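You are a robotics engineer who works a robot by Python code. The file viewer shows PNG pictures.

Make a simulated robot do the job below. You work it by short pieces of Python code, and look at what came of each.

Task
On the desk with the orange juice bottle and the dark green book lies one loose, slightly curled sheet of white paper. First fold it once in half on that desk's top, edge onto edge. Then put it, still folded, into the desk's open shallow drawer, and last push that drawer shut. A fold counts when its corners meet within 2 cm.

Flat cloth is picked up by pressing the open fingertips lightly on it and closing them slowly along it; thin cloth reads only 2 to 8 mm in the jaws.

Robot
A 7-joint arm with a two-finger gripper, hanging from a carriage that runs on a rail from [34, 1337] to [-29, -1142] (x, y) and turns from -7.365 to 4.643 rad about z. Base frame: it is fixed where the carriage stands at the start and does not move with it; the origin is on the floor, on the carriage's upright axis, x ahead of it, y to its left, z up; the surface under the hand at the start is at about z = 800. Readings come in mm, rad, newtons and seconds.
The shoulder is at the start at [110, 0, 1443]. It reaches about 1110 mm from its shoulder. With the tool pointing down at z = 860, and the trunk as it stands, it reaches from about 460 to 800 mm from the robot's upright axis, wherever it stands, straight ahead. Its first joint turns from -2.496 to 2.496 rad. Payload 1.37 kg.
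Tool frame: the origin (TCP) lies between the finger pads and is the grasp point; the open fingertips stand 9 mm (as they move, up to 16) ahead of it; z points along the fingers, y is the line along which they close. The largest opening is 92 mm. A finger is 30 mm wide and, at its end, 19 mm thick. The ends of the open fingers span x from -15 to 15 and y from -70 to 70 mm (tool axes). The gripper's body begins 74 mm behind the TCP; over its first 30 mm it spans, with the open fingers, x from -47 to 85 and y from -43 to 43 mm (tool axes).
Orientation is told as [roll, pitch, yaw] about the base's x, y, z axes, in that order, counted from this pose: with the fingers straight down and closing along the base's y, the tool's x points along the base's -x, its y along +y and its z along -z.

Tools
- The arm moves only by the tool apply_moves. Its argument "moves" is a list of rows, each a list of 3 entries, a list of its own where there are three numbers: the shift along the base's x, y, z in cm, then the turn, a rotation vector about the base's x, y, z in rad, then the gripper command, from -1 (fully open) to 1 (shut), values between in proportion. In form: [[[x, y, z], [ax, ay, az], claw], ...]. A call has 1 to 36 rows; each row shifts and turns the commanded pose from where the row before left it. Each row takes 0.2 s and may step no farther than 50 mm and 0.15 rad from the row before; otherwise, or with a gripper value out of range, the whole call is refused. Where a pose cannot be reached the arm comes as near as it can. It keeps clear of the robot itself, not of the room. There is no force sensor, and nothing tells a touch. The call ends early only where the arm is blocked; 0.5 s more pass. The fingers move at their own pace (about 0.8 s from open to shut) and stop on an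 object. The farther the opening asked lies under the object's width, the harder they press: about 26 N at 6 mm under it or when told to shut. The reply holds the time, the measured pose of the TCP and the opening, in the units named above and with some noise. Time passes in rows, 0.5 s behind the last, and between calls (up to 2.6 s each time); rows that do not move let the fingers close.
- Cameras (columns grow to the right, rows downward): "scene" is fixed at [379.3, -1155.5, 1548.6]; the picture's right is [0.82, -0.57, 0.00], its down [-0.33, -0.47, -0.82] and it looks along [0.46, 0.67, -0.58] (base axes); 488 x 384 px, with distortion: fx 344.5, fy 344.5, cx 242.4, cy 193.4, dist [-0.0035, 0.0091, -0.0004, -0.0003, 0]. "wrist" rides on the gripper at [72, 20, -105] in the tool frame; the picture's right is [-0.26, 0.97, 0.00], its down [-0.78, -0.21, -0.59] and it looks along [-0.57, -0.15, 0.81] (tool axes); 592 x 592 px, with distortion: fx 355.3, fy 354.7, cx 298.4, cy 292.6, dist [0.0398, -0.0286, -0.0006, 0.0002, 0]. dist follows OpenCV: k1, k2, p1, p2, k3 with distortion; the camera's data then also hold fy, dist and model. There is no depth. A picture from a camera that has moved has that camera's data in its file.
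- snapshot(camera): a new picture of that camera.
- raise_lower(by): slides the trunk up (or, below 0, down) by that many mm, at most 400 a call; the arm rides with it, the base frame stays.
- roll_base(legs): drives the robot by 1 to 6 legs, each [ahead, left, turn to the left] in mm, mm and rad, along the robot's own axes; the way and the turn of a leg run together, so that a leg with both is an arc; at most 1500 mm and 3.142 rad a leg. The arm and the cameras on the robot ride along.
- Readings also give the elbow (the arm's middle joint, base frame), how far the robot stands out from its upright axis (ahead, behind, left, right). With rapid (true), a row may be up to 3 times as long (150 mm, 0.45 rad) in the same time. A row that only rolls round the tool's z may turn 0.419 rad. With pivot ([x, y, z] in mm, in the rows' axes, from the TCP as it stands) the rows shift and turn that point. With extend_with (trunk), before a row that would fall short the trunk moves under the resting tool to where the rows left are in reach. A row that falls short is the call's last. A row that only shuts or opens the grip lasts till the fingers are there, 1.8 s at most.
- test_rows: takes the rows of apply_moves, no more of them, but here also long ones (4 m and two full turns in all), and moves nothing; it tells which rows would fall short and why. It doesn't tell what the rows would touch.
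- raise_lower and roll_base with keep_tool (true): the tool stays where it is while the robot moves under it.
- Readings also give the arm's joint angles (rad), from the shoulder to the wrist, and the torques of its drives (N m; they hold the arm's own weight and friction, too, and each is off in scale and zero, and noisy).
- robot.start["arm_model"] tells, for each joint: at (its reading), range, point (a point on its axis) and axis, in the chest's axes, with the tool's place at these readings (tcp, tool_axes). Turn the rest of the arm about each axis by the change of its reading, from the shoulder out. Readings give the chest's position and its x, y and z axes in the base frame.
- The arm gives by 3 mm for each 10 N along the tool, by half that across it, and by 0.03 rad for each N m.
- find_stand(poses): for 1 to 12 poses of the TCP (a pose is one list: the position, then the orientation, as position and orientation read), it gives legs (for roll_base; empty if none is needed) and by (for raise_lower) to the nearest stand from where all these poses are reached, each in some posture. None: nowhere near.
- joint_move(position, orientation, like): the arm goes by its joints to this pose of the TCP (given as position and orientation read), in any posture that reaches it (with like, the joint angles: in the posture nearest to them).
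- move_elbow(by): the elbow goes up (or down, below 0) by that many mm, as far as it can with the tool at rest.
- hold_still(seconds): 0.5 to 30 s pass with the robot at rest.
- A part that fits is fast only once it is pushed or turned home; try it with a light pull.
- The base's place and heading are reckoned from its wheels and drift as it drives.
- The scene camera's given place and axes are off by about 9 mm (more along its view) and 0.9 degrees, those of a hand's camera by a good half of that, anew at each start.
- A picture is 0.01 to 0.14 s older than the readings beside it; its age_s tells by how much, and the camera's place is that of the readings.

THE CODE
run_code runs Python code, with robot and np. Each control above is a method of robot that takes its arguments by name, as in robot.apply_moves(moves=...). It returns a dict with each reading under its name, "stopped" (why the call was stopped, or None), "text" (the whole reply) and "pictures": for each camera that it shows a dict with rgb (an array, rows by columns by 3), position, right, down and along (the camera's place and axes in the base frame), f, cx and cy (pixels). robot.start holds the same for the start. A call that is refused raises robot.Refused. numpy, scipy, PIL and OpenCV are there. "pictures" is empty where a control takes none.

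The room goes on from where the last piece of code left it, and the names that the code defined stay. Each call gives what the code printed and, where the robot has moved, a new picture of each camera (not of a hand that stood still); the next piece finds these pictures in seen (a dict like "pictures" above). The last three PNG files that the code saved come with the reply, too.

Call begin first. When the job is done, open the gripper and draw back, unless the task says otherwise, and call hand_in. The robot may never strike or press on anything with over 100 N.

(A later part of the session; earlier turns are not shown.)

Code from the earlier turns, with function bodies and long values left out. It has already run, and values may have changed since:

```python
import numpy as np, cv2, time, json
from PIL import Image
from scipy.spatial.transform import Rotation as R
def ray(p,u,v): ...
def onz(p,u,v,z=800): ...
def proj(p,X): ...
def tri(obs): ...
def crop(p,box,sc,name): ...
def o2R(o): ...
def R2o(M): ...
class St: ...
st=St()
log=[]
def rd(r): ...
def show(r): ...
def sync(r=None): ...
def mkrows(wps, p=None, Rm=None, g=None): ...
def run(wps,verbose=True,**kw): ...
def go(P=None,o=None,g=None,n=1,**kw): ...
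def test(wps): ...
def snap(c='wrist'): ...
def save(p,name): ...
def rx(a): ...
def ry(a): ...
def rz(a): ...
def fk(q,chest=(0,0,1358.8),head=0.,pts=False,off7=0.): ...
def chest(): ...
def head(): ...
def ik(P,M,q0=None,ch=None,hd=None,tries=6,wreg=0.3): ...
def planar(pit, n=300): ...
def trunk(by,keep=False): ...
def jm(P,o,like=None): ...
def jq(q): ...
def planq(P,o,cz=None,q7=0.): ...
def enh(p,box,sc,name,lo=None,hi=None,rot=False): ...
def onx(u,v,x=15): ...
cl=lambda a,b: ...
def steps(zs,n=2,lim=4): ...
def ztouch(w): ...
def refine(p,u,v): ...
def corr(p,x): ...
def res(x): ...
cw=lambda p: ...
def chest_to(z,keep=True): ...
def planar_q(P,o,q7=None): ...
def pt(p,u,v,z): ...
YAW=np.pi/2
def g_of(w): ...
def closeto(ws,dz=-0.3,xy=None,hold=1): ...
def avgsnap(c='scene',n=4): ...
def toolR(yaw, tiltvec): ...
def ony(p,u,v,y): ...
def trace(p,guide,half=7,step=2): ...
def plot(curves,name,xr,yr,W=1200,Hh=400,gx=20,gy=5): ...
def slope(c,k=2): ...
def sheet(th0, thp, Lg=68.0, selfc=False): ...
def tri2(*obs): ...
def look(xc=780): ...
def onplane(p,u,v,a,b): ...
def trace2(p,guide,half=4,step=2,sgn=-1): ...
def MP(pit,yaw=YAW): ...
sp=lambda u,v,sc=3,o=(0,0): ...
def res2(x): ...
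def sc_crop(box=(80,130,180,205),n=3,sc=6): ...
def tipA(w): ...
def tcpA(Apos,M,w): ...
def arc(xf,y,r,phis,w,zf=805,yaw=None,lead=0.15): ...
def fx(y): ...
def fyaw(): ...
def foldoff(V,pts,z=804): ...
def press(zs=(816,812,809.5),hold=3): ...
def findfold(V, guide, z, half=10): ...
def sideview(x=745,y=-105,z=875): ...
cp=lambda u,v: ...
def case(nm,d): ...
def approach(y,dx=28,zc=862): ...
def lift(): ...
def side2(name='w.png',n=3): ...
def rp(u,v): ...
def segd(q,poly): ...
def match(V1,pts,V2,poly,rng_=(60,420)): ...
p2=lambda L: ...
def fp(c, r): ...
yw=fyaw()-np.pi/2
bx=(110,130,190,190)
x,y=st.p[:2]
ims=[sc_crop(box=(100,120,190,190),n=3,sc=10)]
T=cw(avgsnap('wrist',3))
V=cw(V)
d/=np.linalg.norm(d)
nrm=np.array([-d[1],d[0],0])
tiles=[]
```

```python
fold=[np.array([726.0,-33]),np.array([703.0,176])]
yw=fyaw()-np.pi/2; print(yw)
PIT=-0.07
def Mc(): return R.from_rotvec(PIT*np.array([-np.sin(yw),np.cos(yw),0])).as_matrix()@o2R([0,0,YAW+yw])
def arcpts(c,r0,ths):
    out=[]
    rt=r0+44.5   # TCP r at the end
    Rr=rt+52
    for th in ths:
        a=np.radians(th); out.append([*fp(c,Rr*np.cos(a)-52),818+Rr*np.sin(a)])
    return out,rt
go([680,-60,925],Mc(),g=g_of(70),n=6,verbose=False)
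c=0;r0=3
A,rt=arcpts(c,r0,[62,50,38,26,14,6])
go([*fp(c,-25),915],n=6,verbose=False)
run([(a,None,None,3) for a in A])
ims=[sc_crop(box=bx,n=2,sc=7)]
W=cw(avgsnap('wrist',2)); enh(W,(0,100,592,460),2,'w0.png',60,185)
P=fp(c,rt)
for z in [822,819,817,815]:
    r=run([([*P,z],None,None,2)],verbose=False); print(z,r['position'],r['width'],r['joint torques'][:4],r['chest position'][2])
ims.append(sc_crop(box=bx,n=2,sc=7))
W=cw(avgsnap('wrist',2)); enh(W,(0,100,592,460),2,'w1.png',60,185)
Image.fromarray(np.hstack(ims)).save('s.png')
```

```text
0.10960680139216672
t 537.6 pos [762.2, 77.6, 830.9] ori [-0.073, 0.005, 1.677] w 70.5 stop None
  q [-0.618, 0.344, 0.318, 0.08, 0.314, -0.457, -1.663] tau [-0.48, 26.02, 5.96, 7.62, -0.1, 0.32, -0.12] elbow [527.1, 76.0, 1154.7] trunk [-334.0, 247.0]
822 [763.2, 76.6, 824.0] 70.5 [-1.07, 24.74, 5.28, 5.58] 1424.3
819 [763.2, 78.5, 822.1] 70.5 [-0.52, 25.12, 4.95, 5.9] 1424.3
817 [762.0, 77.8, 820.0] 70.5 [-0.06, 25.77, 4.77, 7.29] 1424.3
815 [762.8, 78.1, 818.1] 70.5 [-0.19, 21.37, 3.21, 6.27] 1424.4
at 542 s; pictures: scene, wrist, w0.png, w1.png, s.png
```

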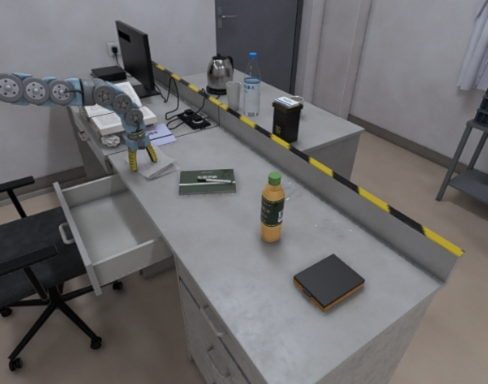

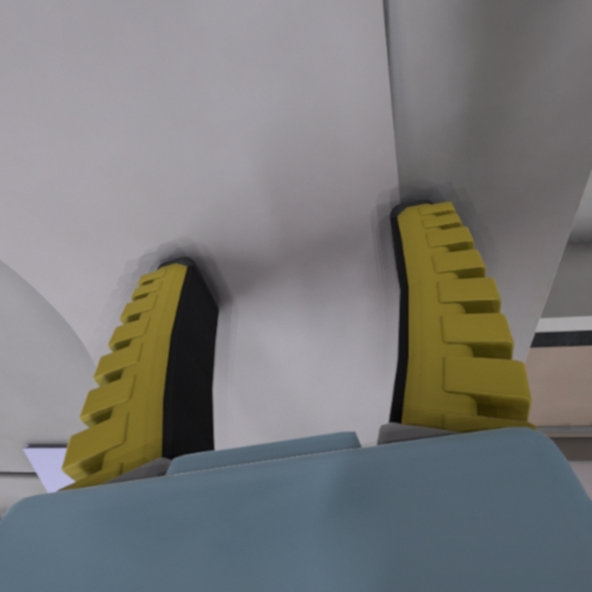

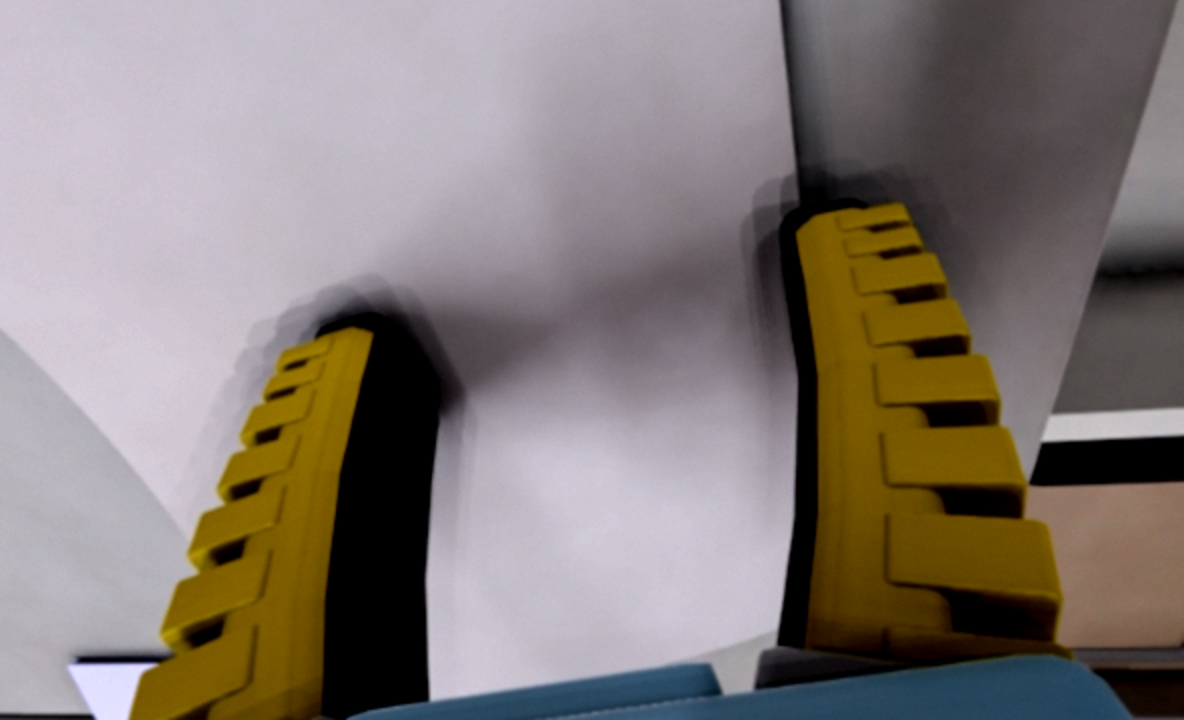

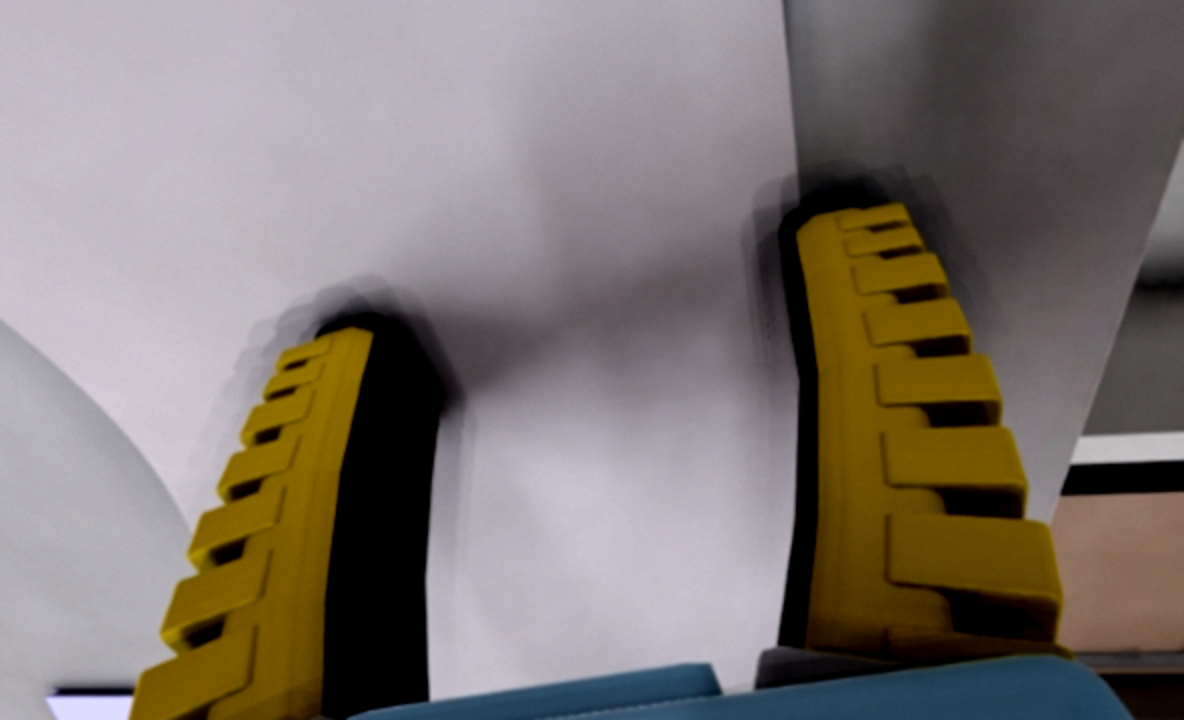

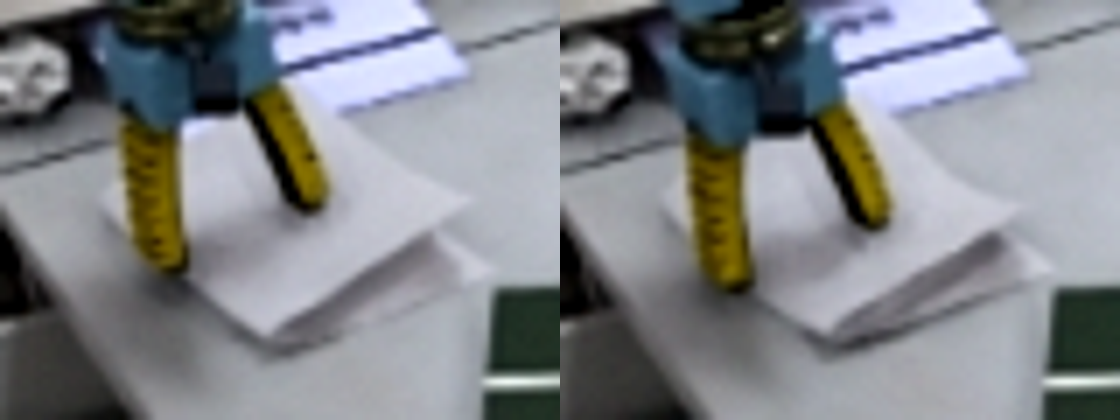

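```python
print([onz(W,*sp(u,v,2,(0,100)),801).round(1) for u,v in [(783,0),(792,100),(800,195)]])
P0=st.p[:2].copy()
P=fp(c,rt+8)
run([([*P0,830],None,None,3),([*P,830],None,None,3),([*P,823],None,None,3),([*P,818],None,None,3)])
W=cw(avgsnap('wrist',2)); enh(W,(0,100,592,460),2,'w1.png',60,185)
print([onz(W,*sp(u,v,2,(0,100)),801).round(1) for u,v in [(783,0),(792,100),(800,195)]])
```

```text
[array([725.8,  24.7, 801. ]), array([724.4,  39.3, 801. ]), array([722.9,  55.6, 801. ])]
t 544.7 pos [770.7, 79.7, 820.8] ori [-0.07, 0.006, 1.676] w 70.5 stop None
  q [-0.518, 0.377, 0.25, 0.037, 0.213, -0.419, -1.67] tau [0.63, 28.43, 4.4, 5.82, -0.13, 0.37, -0.25] elbow [544.0, 75.6, 1165.3] trunk [-342.0, 239.0]
[array([734.2,  26.2, 801. ]), array([732.8,  41.1, 801. ]), array([731.3,  57.6, 801. ])]
at 545 s; pictures: scene, wrist, w1.png
```

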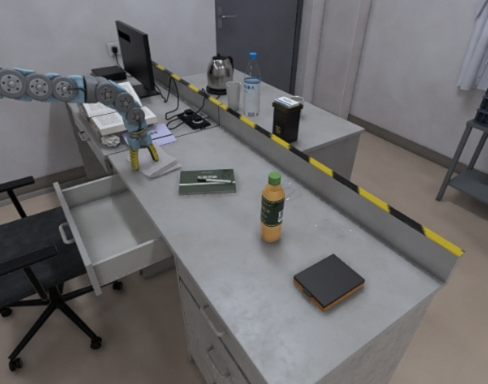

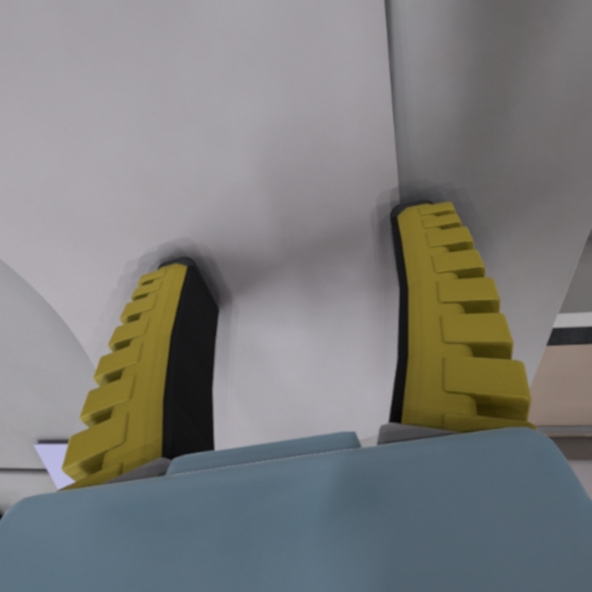

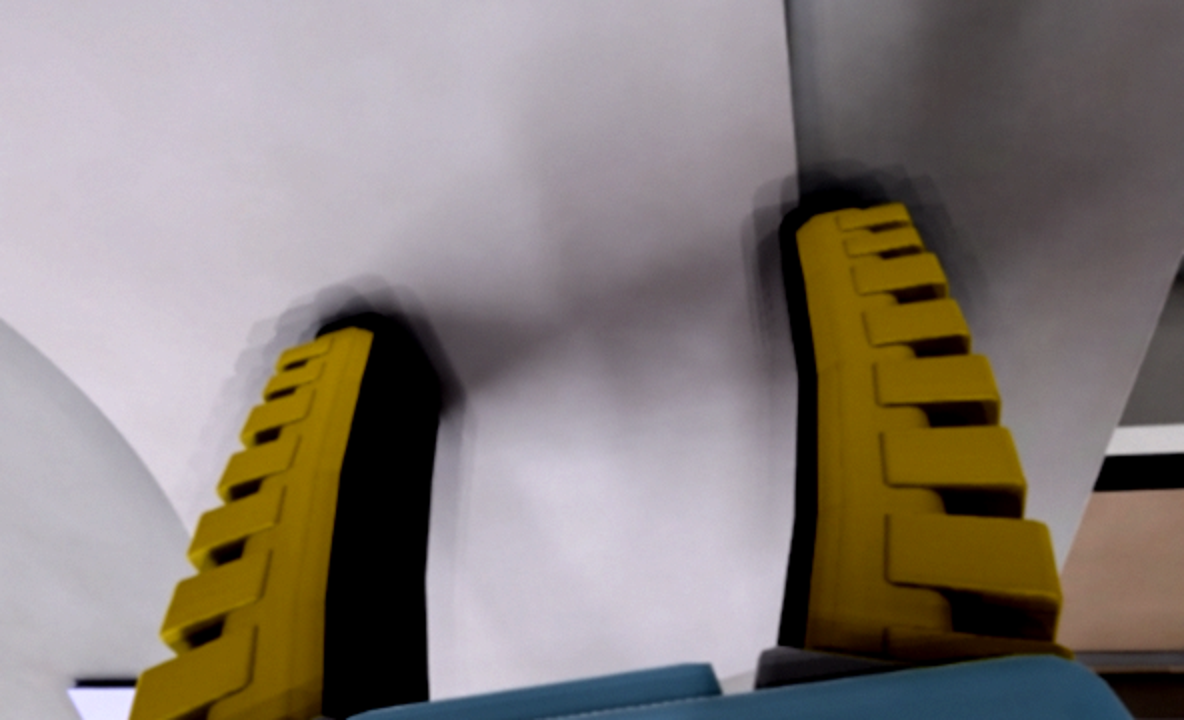

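```python
P0=st.p[:2].copy()
P=fp(c,rt+3)
run([([*P0,830],None,None,3),([*P,831],None,g_of(62),3),(None,None,None,2),([*P,823],None,None,3),([*P,819],None,None,3)])
W=cw(avgsnap('wrist',2)); enh(W,(0,100,592,460),2,'w1.png',60,185)
```

```text
t 548.0 pos [765.5, 79.0, 820.3] ori [-0.076, 0.006, 1.677] w 62.0 stop None
  q [-0.581, 0.361, 0.29, 0.051, 0.267, -0.429, -1.679] tau [-0.08, 25.42, 4.9, 6.59, -0.11, 0.1, -0.18] elbow [534.7, 80.2, 1158.6] trunk [-342.0, 239.0]
at 548 s; pictures: scene, wrist, w1.png
```

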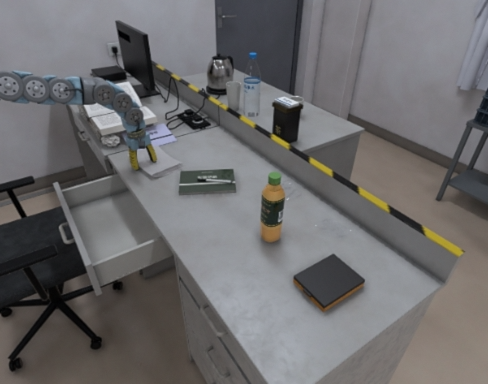

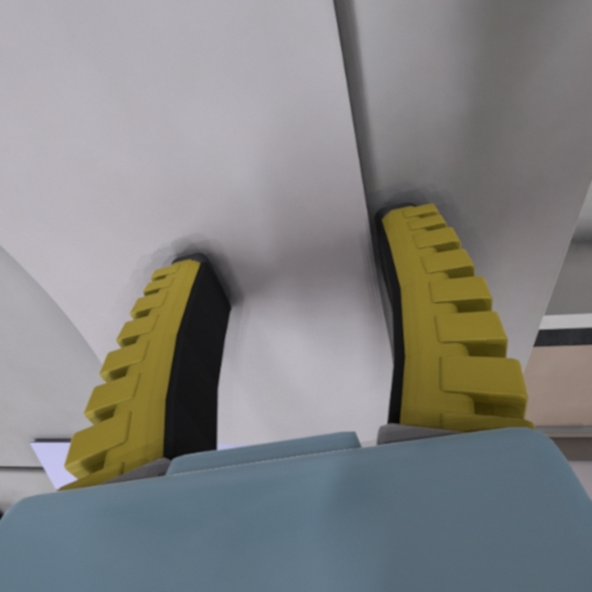

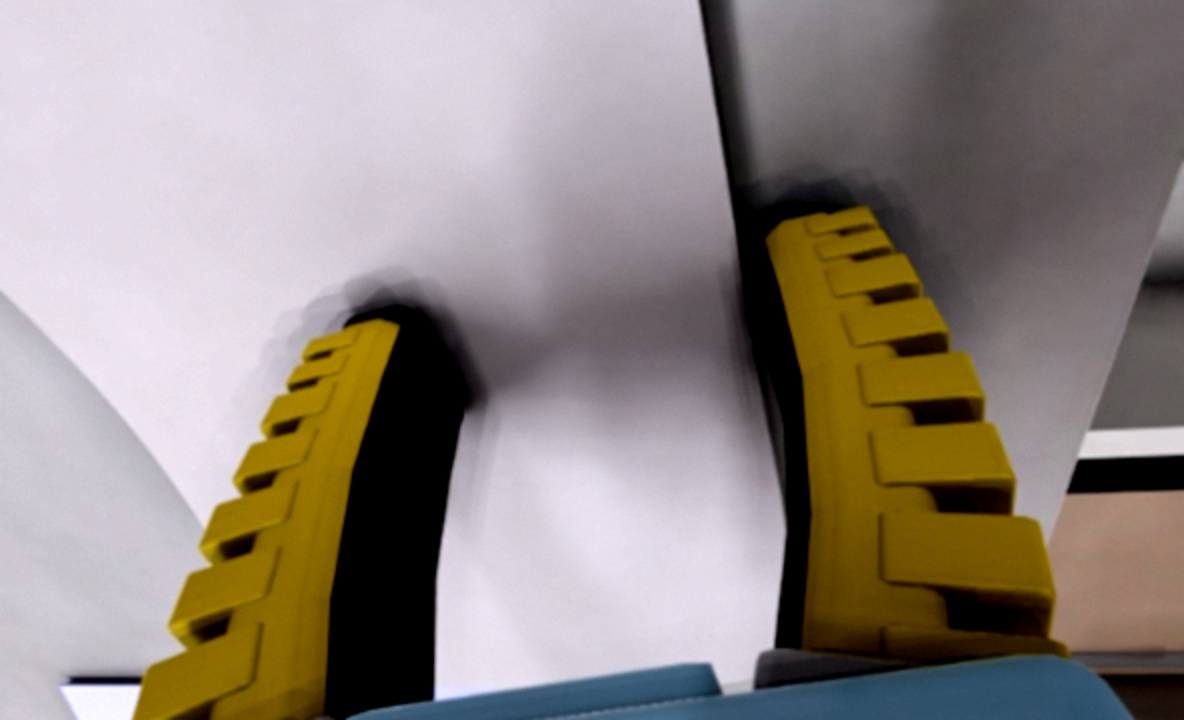

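```python
P0=st.p[:2].copy()
P=fp(c,rt+15)
run([([*P0,846],None,None,4),([*P,846],None,None,3),([*P,834],None,None,3)])
W=cw(avgsnap('wrist',1)); enh(W,(0,100,592,460),2,'w0.png',60,185)
run([([*P,825],None,None,3),([*P,819],None,None,3)])
W=cw(avgsnap('wrist',2)); enh(W,(0,100,592,460),2,'w1.png',60,185)
```

```text
t 550.8 pos [777.6, 79.4, 836.8] ori [-0.076, 0.006, 1.677] w 62.0 stop None
  q [-0.553, 0.379, 0.278, 0.047, 0.23, -0.438, -1.679] tau [-1.17, 25.9, 3.82, 5.6, -0.02, 0.13, -0.22] elbow [545.9, 78.2, 1166.9] trunk [-334.0, 247.0]
t 552.9 pos [778.3, 79.8, 821.2] ori [-0.076, 0.006, 1.677] w 62.0 stop None
  q [-0.478, 0.389, 0.227, 0.026, 0.18, -0.412, -1.667] tau [-0.53, 26.99, 3.12, 6.28, -0.01, 0.1, -0.29] elbow [551.7, 78.3, 1171.5] trunk [-334.0, 247.0]
at 553 s; pictures: scene, wrist, w0.png, w1.png
```

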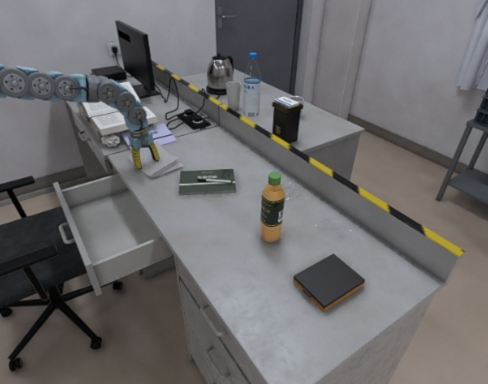

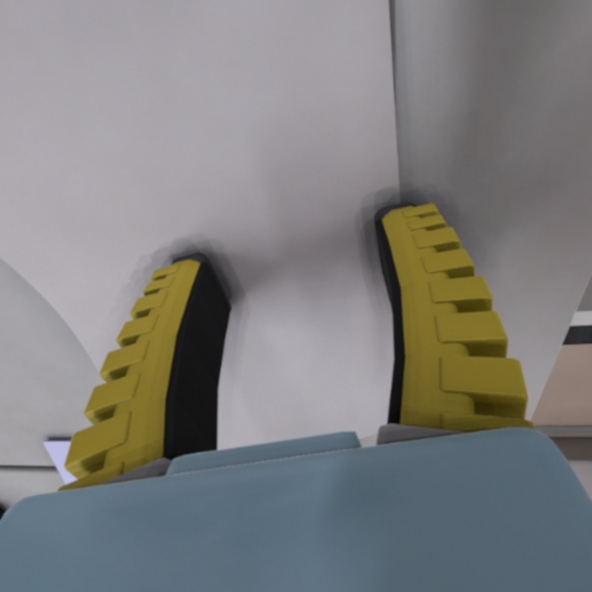

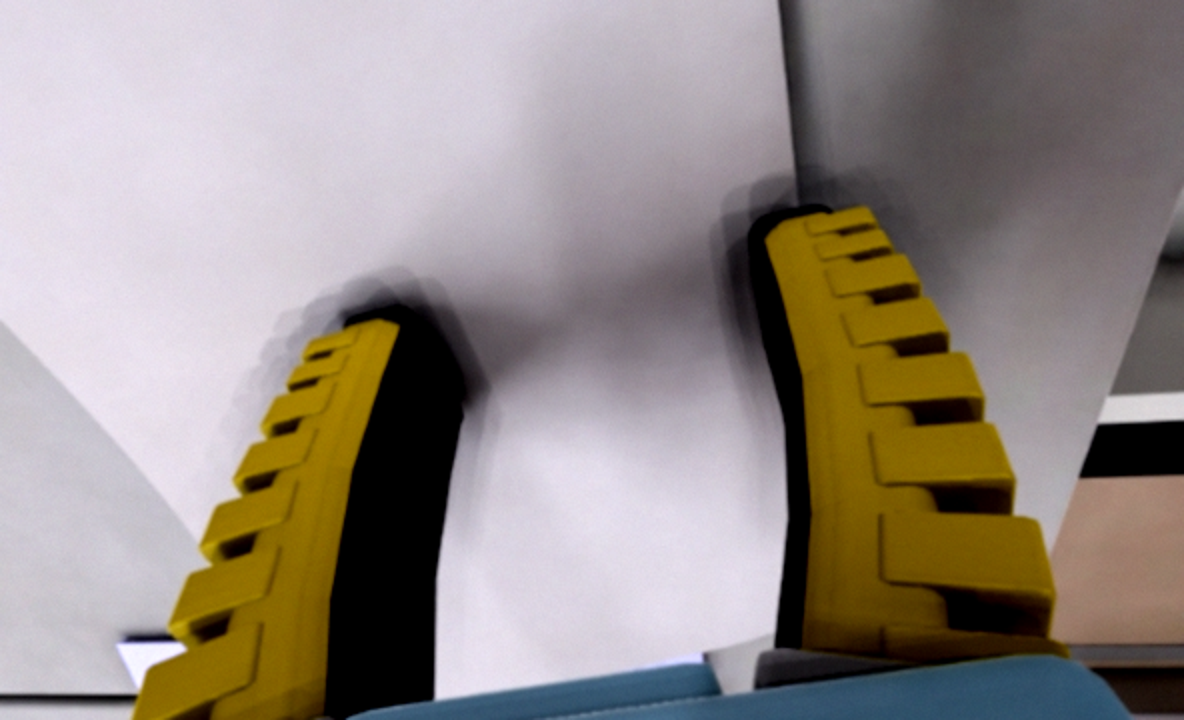

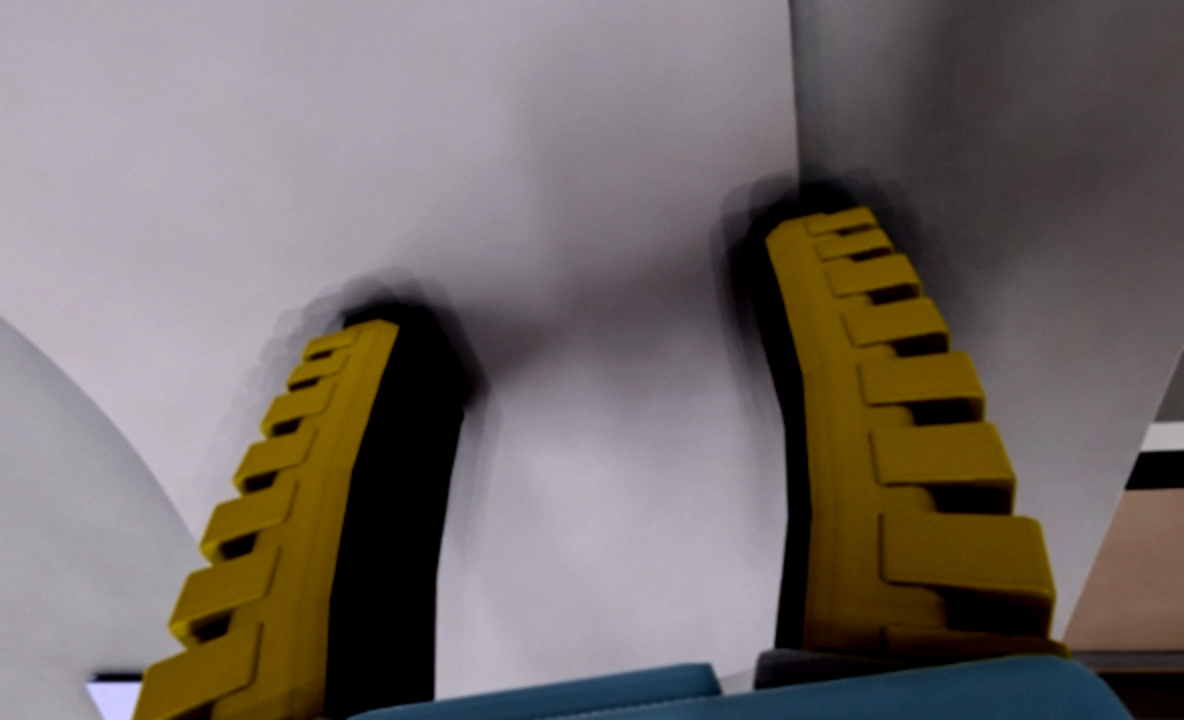

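```python
print([onz(W,*sp(u,v,2,(0,100)),801).round(1) for u,v in [(790,0),(796,100),(800,185)]])
P=st.p[:2].copy()
r=run([([*P,814],None,None,3),(None,None,None,15)])
W=cw(avgsnap('wrist',2)); enh(W,(0,100,592,460),2,'w1.png',60,185)
n_=np.array([np.cos(yw),np.sin(yw)])
def release(P,Rr=85,ths=(8,18,30,42,54,66,78)):
    run([([*P,821],None,None,3)]+[([*(P-n_*Rr*(1-np.cos(np.radians(t)))),821+Rr*np.sin(np.radians(t))],None,None,3) for t in ths]+[(None,None,None,4)],verbose=False)
release(P)
Image.fromarray(sc_crop(box=(100,120,190,190),n=3,sc=10)).save('s.png')
```

```text
[array([740.5,  28.1, 801. ]), array([739.4,  42.9, 801. ]), array([738.6,  57.4, 801. ])]
t 556.9 pos [778.8, 80.0, 820.2] ori [-0.066, 0.004, 1.677] w 62.3 stop None
  q [-0.426, 0.396, 0.194, 0.017, 0.148, -0.407, -1.656] tau [0.52, 15.22, 1.89, -0.75, -0.35, 1.08, -0.16] elbow [554.5, 74.8, 1170.0] trunk [-334.0, 247.0]
at 563 s; pictures: scene, wrist, w1.png, s.png
```

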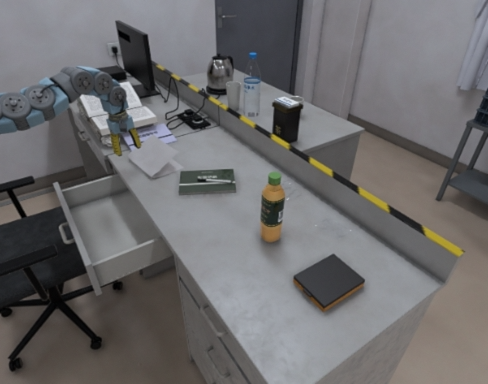

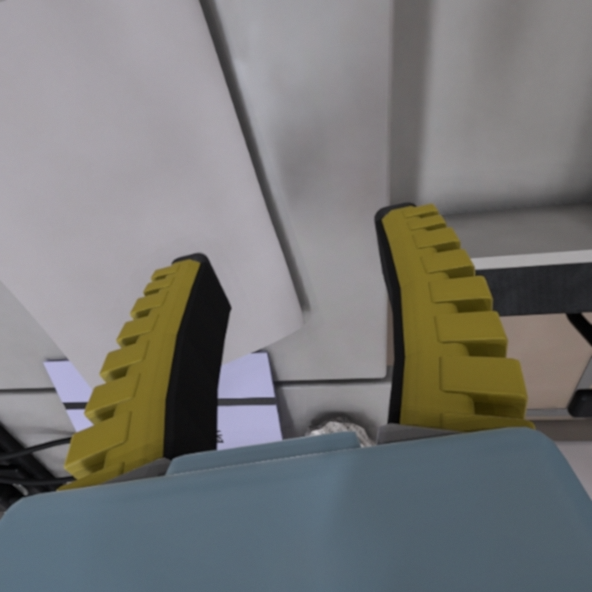

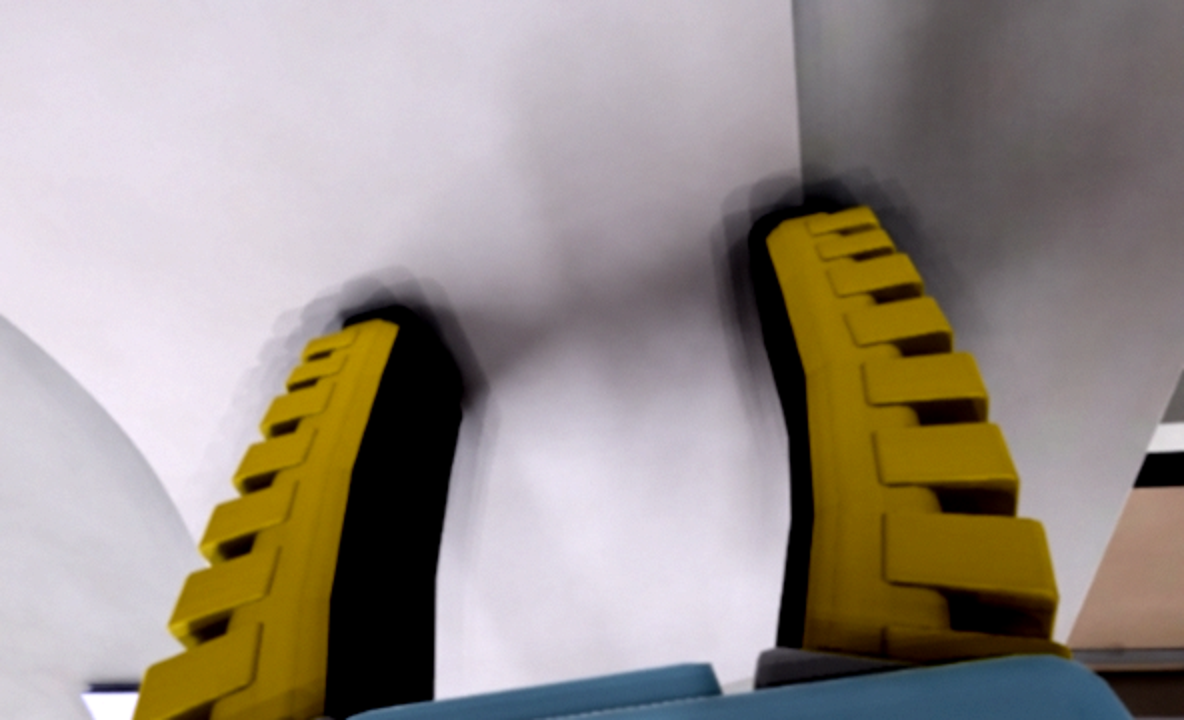

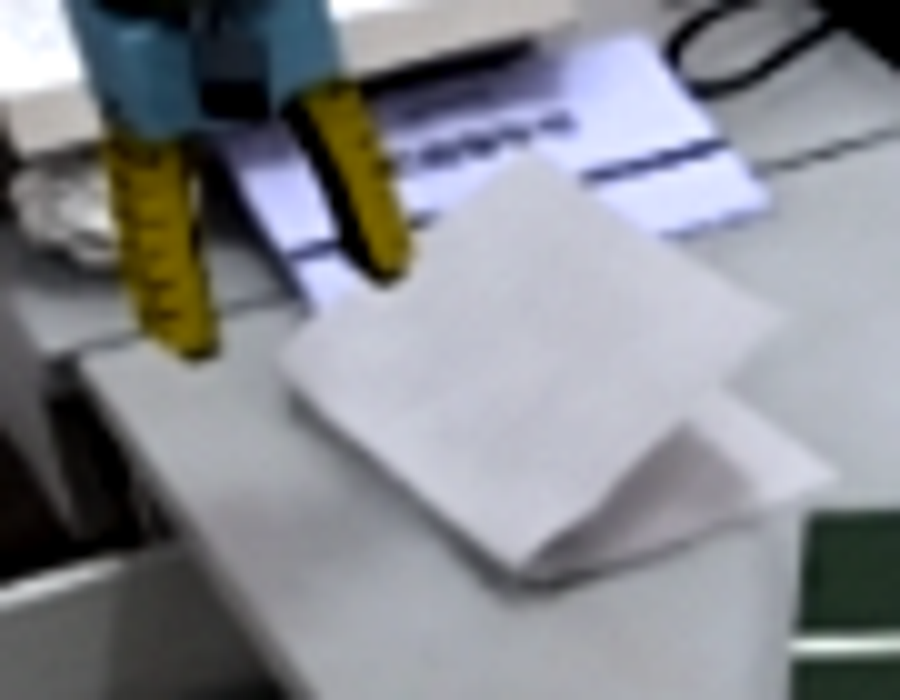

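```python
def side3(x=762,name='w.png',n=3,top=True):
    p=st.p.copy()
    go([min(p[0],730),p[1],max(p[2],925)],n=3,verbose=False)
    go([735,-112,930],MP(0,YAW),n=8,g=-1,verbose=False)
    S_=avgsnap('scene',2)
    go([x,-112,875],toolR(YAW-0.15,[0.45,0,0]),n=6,g=-1,verbose=False)
    V=avgsnap('wrist',n); enh(V,(100,150,450,450),3.4,name,60,185,rot=True); return cw(V)
V=side3()
```

```text
!! time: 567.6
position: [760.3, -110.8, 878.8]
orientation: [0.062, -0.416, 1.413]
width: 92.0
joint angles: [0.319, 0.45, 0.017, -0.012, 0.403, -0.489, -1.859]
joint torques: [-0.24, 25.03, -2.4, 12.13, 0.65, -0.95, -0.18]
elbow: [562.7, -158.3, 1211.2]
out of reach, approached as far as the arm can: row 6 (row 6: the arm can't take that pose from this posture; short by 4.0 mm and 0.017 rad)
joints allow a turn about the tool's z of: [4.887, -1.047]
trunk travel left (down, up): [-328.0, 253.0]
robot x, y, heading: [4.7, -3.5, -0.001]
stands out: [833.0, 140.0, 100.0, 277.0]
chest position: [0.6, 0.2, 1410.0]
chest axes: [[1.0, -0.0002, 0.0001], [0.0002, 1.0, -0.0001], [-0.0001, 0.0001, 1.0]]
at 568 s; pictures: scene, wrist, w.png
```

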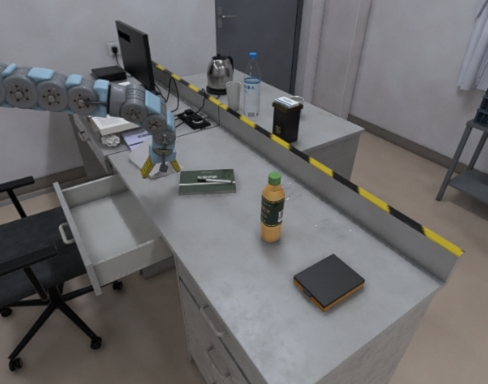

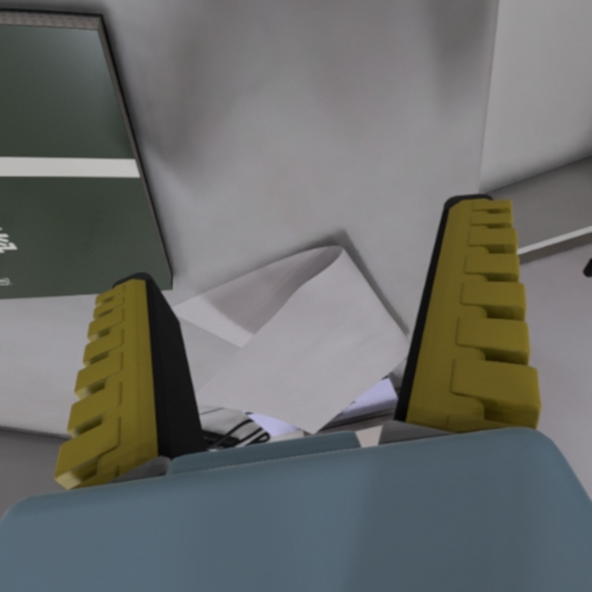

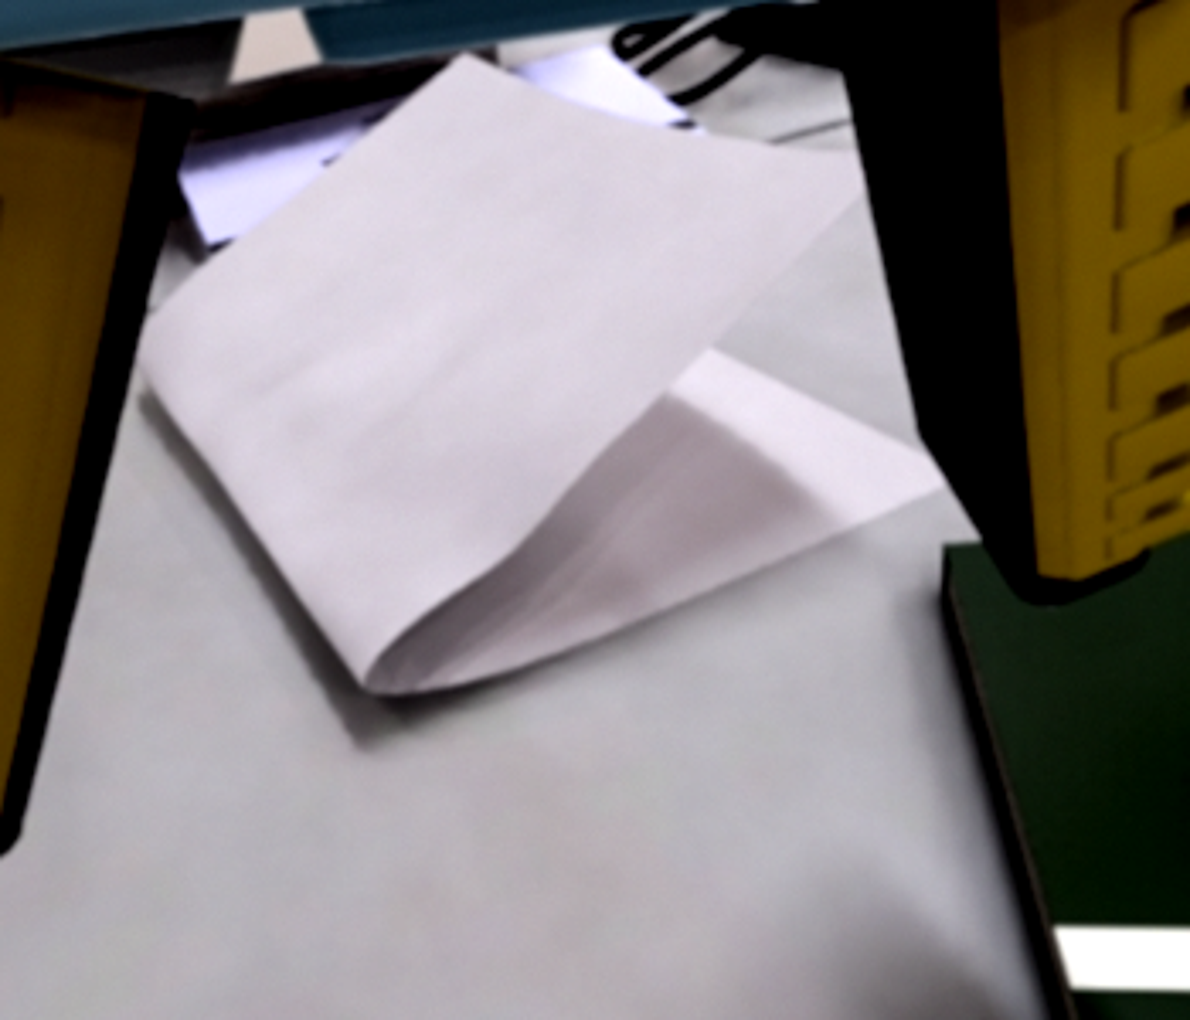

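```python
for c_ in (90,100,110,120):
    case('clean',{8:c_})
for c_ in (100,110,120):
    case('now',{8:c_,9:-10,10:-20})
    case('flip',{8:c_,7:-10,6:-20})
for c_ in (100,110):
    case('m9',{8:c_,9:30,10:-20})
    case('m9',{8:c_,9:60,10:-20})
    case('m10',{8:c_,9:-10,10:25})
```

```text
clean {8: 90} ['tip(4,0) top 26', 'tip(4,0) top 26'] [ 33.  13.  -2. -11. -16. -18. -18. -18.]
clean {8: 100} ['tip(3,0) top 22', 'tip(3,0) top 22'] [ 29.  10.  -3. -10. -14. -15. -15. -14.]
clean {8: 110} ['tip(2,0) top 19', 'tip(2,0) top 19'] [ 25.   8.  -3. -10. -12. -13. -12. -11.]
clean {8: 120} ['tip(1,0) top 15', 'tip(1,0) top 15'] [ 20.   5.  -4.  -9. -10. -10.  -8.  -7.]
now {8: 100, 9: -10, 10: -20} ['tip(-1,0) top 21', 'tip(-1,0) top 21'] [ 12.  -1.   3.  -7. -13. -15. -16. -16.]
flip {8: 100, 7: -10, 6: -20} ['tip(9,0) top 23', 'tip(9,0) top 23'] [ 45.  21.   4.  -7. -13. -17. -18. -18.]
now {8: 110, 9: -10, 10: -20} ['tip(-1,0) top 17', 'tip(-1,0) top 17'] [  9.  -2.   4.  -5. -10. -12. -13. -12.]
flip {8: 110, 7: -10, 6: -20} ['tip(7,0) top 19', 'tip(7,0) top 19'] [ 39.  18.   3.  -7. -12. -14. -14. -14.]
now {8: 120, 9: -10, 10: -20} ['tip(-1,0) top 13', 'tip(-1,0) top 13'] [  5.  -4.   3.  -5.  -9. -10.  -9.  -9.]
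flip {8: 120, 7: -10, 6: -20} ['tip(4,0) top 15', 'tip(4,0) top 15'] [ 33.  14.   1.  -6. -10. -11. -11. -10.]
m9 {8: 100, 9: 30, 10: -20} ['tip(4,0) top 19', 'tip(4,0) top 19'] [ 37. -10.  -1.  -8. -11. -11. -10.  -9.]
m9 {8: 100, 9: 60, 10: -20} ['tip(9,0) top 18', 'tip(9,0) top 18'] [ 55. -18.  -5.  -8.  -9.  -7.  -5.  -4.]
m10 {8: 100, 9: -10, 10: 25} ['tip(8,0) top 28', 'tip(8,0) top 28'] [ 37.  30.  -7. -14. -17. -18. -17. -16.]
m9 {8: 110, 9: 30, 10: -20} ['tip(3,0) top 16', 'tip(3,0) top 16'] [ 32. -13.  -2.  -7.  -9.  -8.  -7.  -5.]
m9 {8: 110, 9: 60, 10: -20} ['tip(8,0) top 16', 'tip(8,0) top 16'] [ 49. -21.  -7.  -8.  -7.  -5.  -2.  -0.]
m10 {8: 110, 9: -10, 10: 25} ['tip(6,0) top 24', 'tip(6,0) top 24'] [ 32.  27.  -8. -13. -15. -15. -14. -13.]
at 568 s; pictures: none, as the robot has not moved
```

```python
print('corner',onz(V,*rp(947,487),801).round(0),'apex',onz(V,*rp(365,688),813).round(0), onz(V,*rp(143,355),822).round(0))
go([735,-112,935],MP(0,YAW),n=6,verbose=False)
go([740,78,945],MP(-0.25,0.11),n=14)
T=cw(avgsnap('wrist',2)); enh(T,(0,0,592,470),2,'w0.png',60,190)
```

```text
corner [882. -26. 801.] apex [746. -37. 813.] [728. 144. 822.]
t 575.8 pos [741.0, 76.5, 946.1] ori [-0.023, -0.251, 0.109] w 92.0 stop None
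  q [0.597, 0.658, -0.634, -0.248, 0.454, -0.183, 0.208] tau [-0.34, 17.86, 3.97, 3.66, -0.12, 0.55, -0.18] elbow [532.0, 40.4, 1360.2] trunk [-328.0, 253.0]
at 576 s; pictures: scene, wrist, w0.png
```

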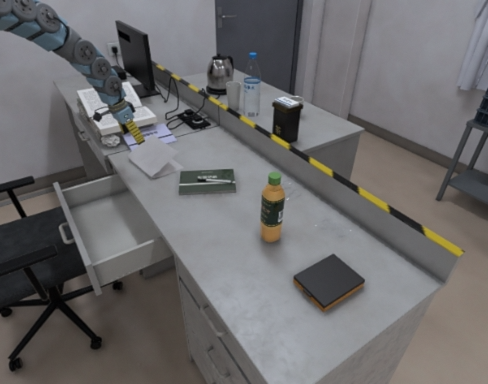

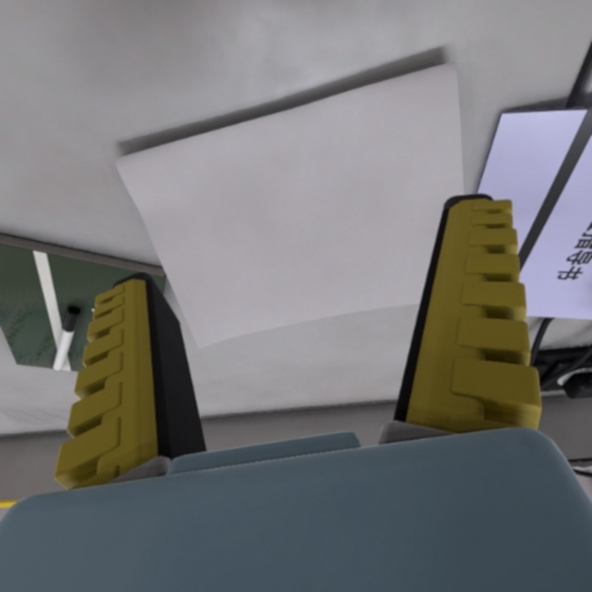

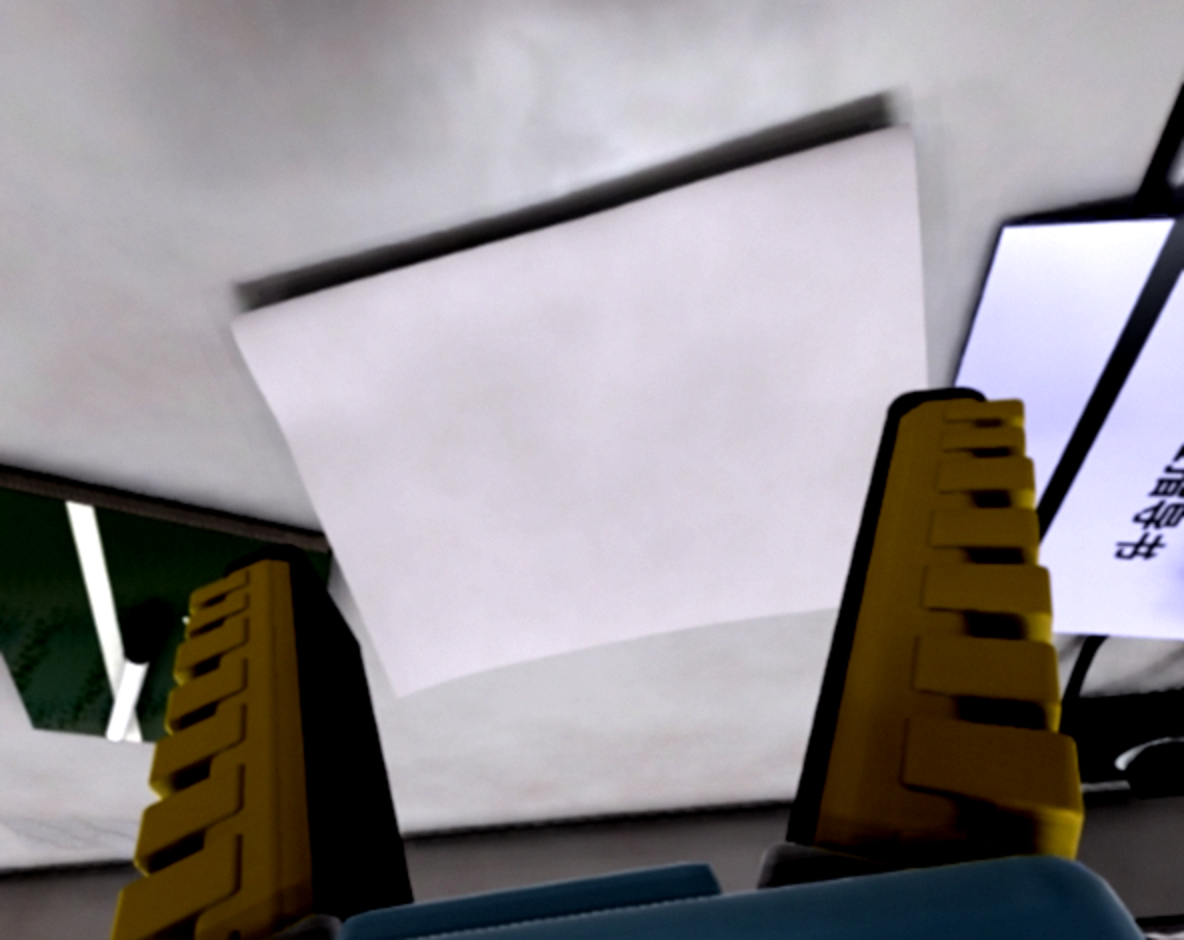

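```python
print(tri([(V,*rp(365,688)),(T,*sp(232,324,2))]),tri([(V,*rp(143,355)),(T,*sp(911,128,2))]))
def elbow_down(P,M):
    q,e=ik(np.array(P,float),M,q0=[-0.5,0.2,0.4,0.3,0.6,-0.6,jq_last()[6]],tries=1,wreg=0.02); print(q.round(2),e)
    return jm(P,M,q)
def jq_last(): return log[-1]['joint angles']
go([700,78,990],n=4,verbose=False)
elbow_down([700,78,990],MP(-0.25,0.11))
```

```text
(array([747.344, -35.738, 812.373]), [1.3, 1.3]) (array([727.656, 172.357, 811.915]), [0.4, 0.4])
[-0.56  0.15  0.41  0.36  0.67 -0.57  0.32] 1.1545547604584733e-05
t 583.8 pos [699.2, 77.8, 991.2] ori [-0.024, -0.245, 0.113] w 92.0 stop None
  q [-0.534, 0.148, 0.396, 0.368, 0.654, -0.572, 0.319] tau [0.27, 20.45, 7.03, 5.31, -0.36, 0.28, -0.26] elbow [431.1, -17.3, 1211.2] trunk [-458.0, 123.0]
at 584 s; pictures: scene, wrist
```

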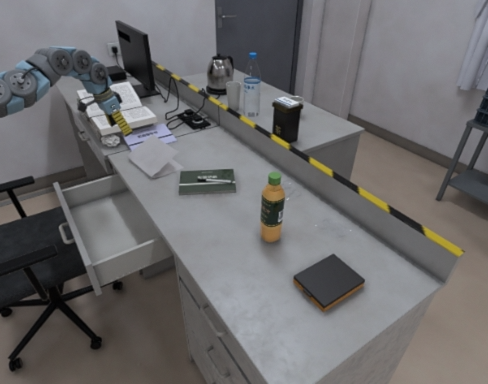

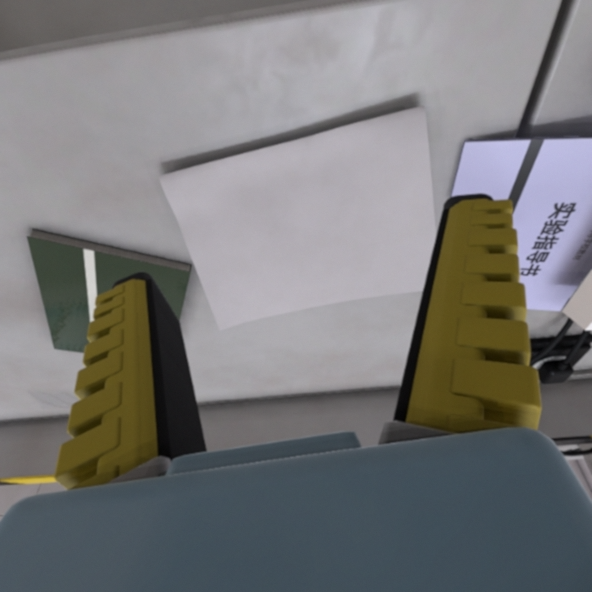

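```python
chest_to(1405)
fold=[np.array([746.0,-36]),np.array([726.5,172])]; yw=fyaw()-np.pi/2
def Mp(pit,yaw): return R.from_rotvec(pit*np.array([-np.sin(yaw),np.cos(yaw),0])).as_matrix()@o2R([0,0,yaw])
M=Mp(-0.4,yw)
run([([*fp(0,85),910],M,None,6),([*fp(0,92),872],None,None,4),([*fp(0,102),848],None,None,3),([*fp(0,106),828],None,None,3),([*fp(0,106),819],None,None,3),([*fp(0,106),815.5],None,None,2)])
ims=[sc_crop(box=bx,n=2,sc=7)]
W0=cw(avgsnap('wrist',2)); enh(W0,(0,0,592,460),1.5,'w0.png',60,185)
run([([*fp(0,91),815.5],None,None,5)])
ims.append(sc_crop(box=bx,n=2,sc=7))
W1=cw(avgsnap('wrist',2)); enh(W1,(0,0,592,460),1.5,'w1.png',60,185)
Image.fromarray(np.hstack(ims)).save('s.png')
```

```text
t 586.5 pos [700.1, 77.5, 990.4] ori [-0.024, -0.246, 0.113] w 92.0 stop None
  q [-0.429, 0.201, 0.443, 0.438, 0.843, -0.689, 0.415] tau [-1.08, 21.48, 5.87, 4.2, -0.41, 0.24, -0.23] elbow [459.0, -35.2, 1153.4] trunk [-322.0, 259.0]
t 591.1 pos [842.5, 78.4, 814.8] ori [-0.003, -0.401, 0.095] w 92.0 stop None
  q [-0.571, 0.361, 0.29, 0.035, 0.325, -0.302, -0.147] tau [-1.2, 26.12, 4.14, 6.73, -0.07, 0.79, -0.2] elbow [533.0, 70.1, 1132.7] trunk [-322.0, 259.0]
t 592.6 pos [826.8, 77.8, 815.3] ori [-0.001, -0.401, 0.096] w 92.0 stop None
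  q [-0.688, 0.318, 0.361, 0.079, 0.442, -0.335, -0.115] tau [0.01, 24.47, 7.17, 6.97, 0.01, 0.6, -0.27] elbow [511.7, 66.7, 1116.4] trunk [-322.0, 259.0]
at 593 s; pictures: scene, wrist, w0.png, w1.png, s.png
```

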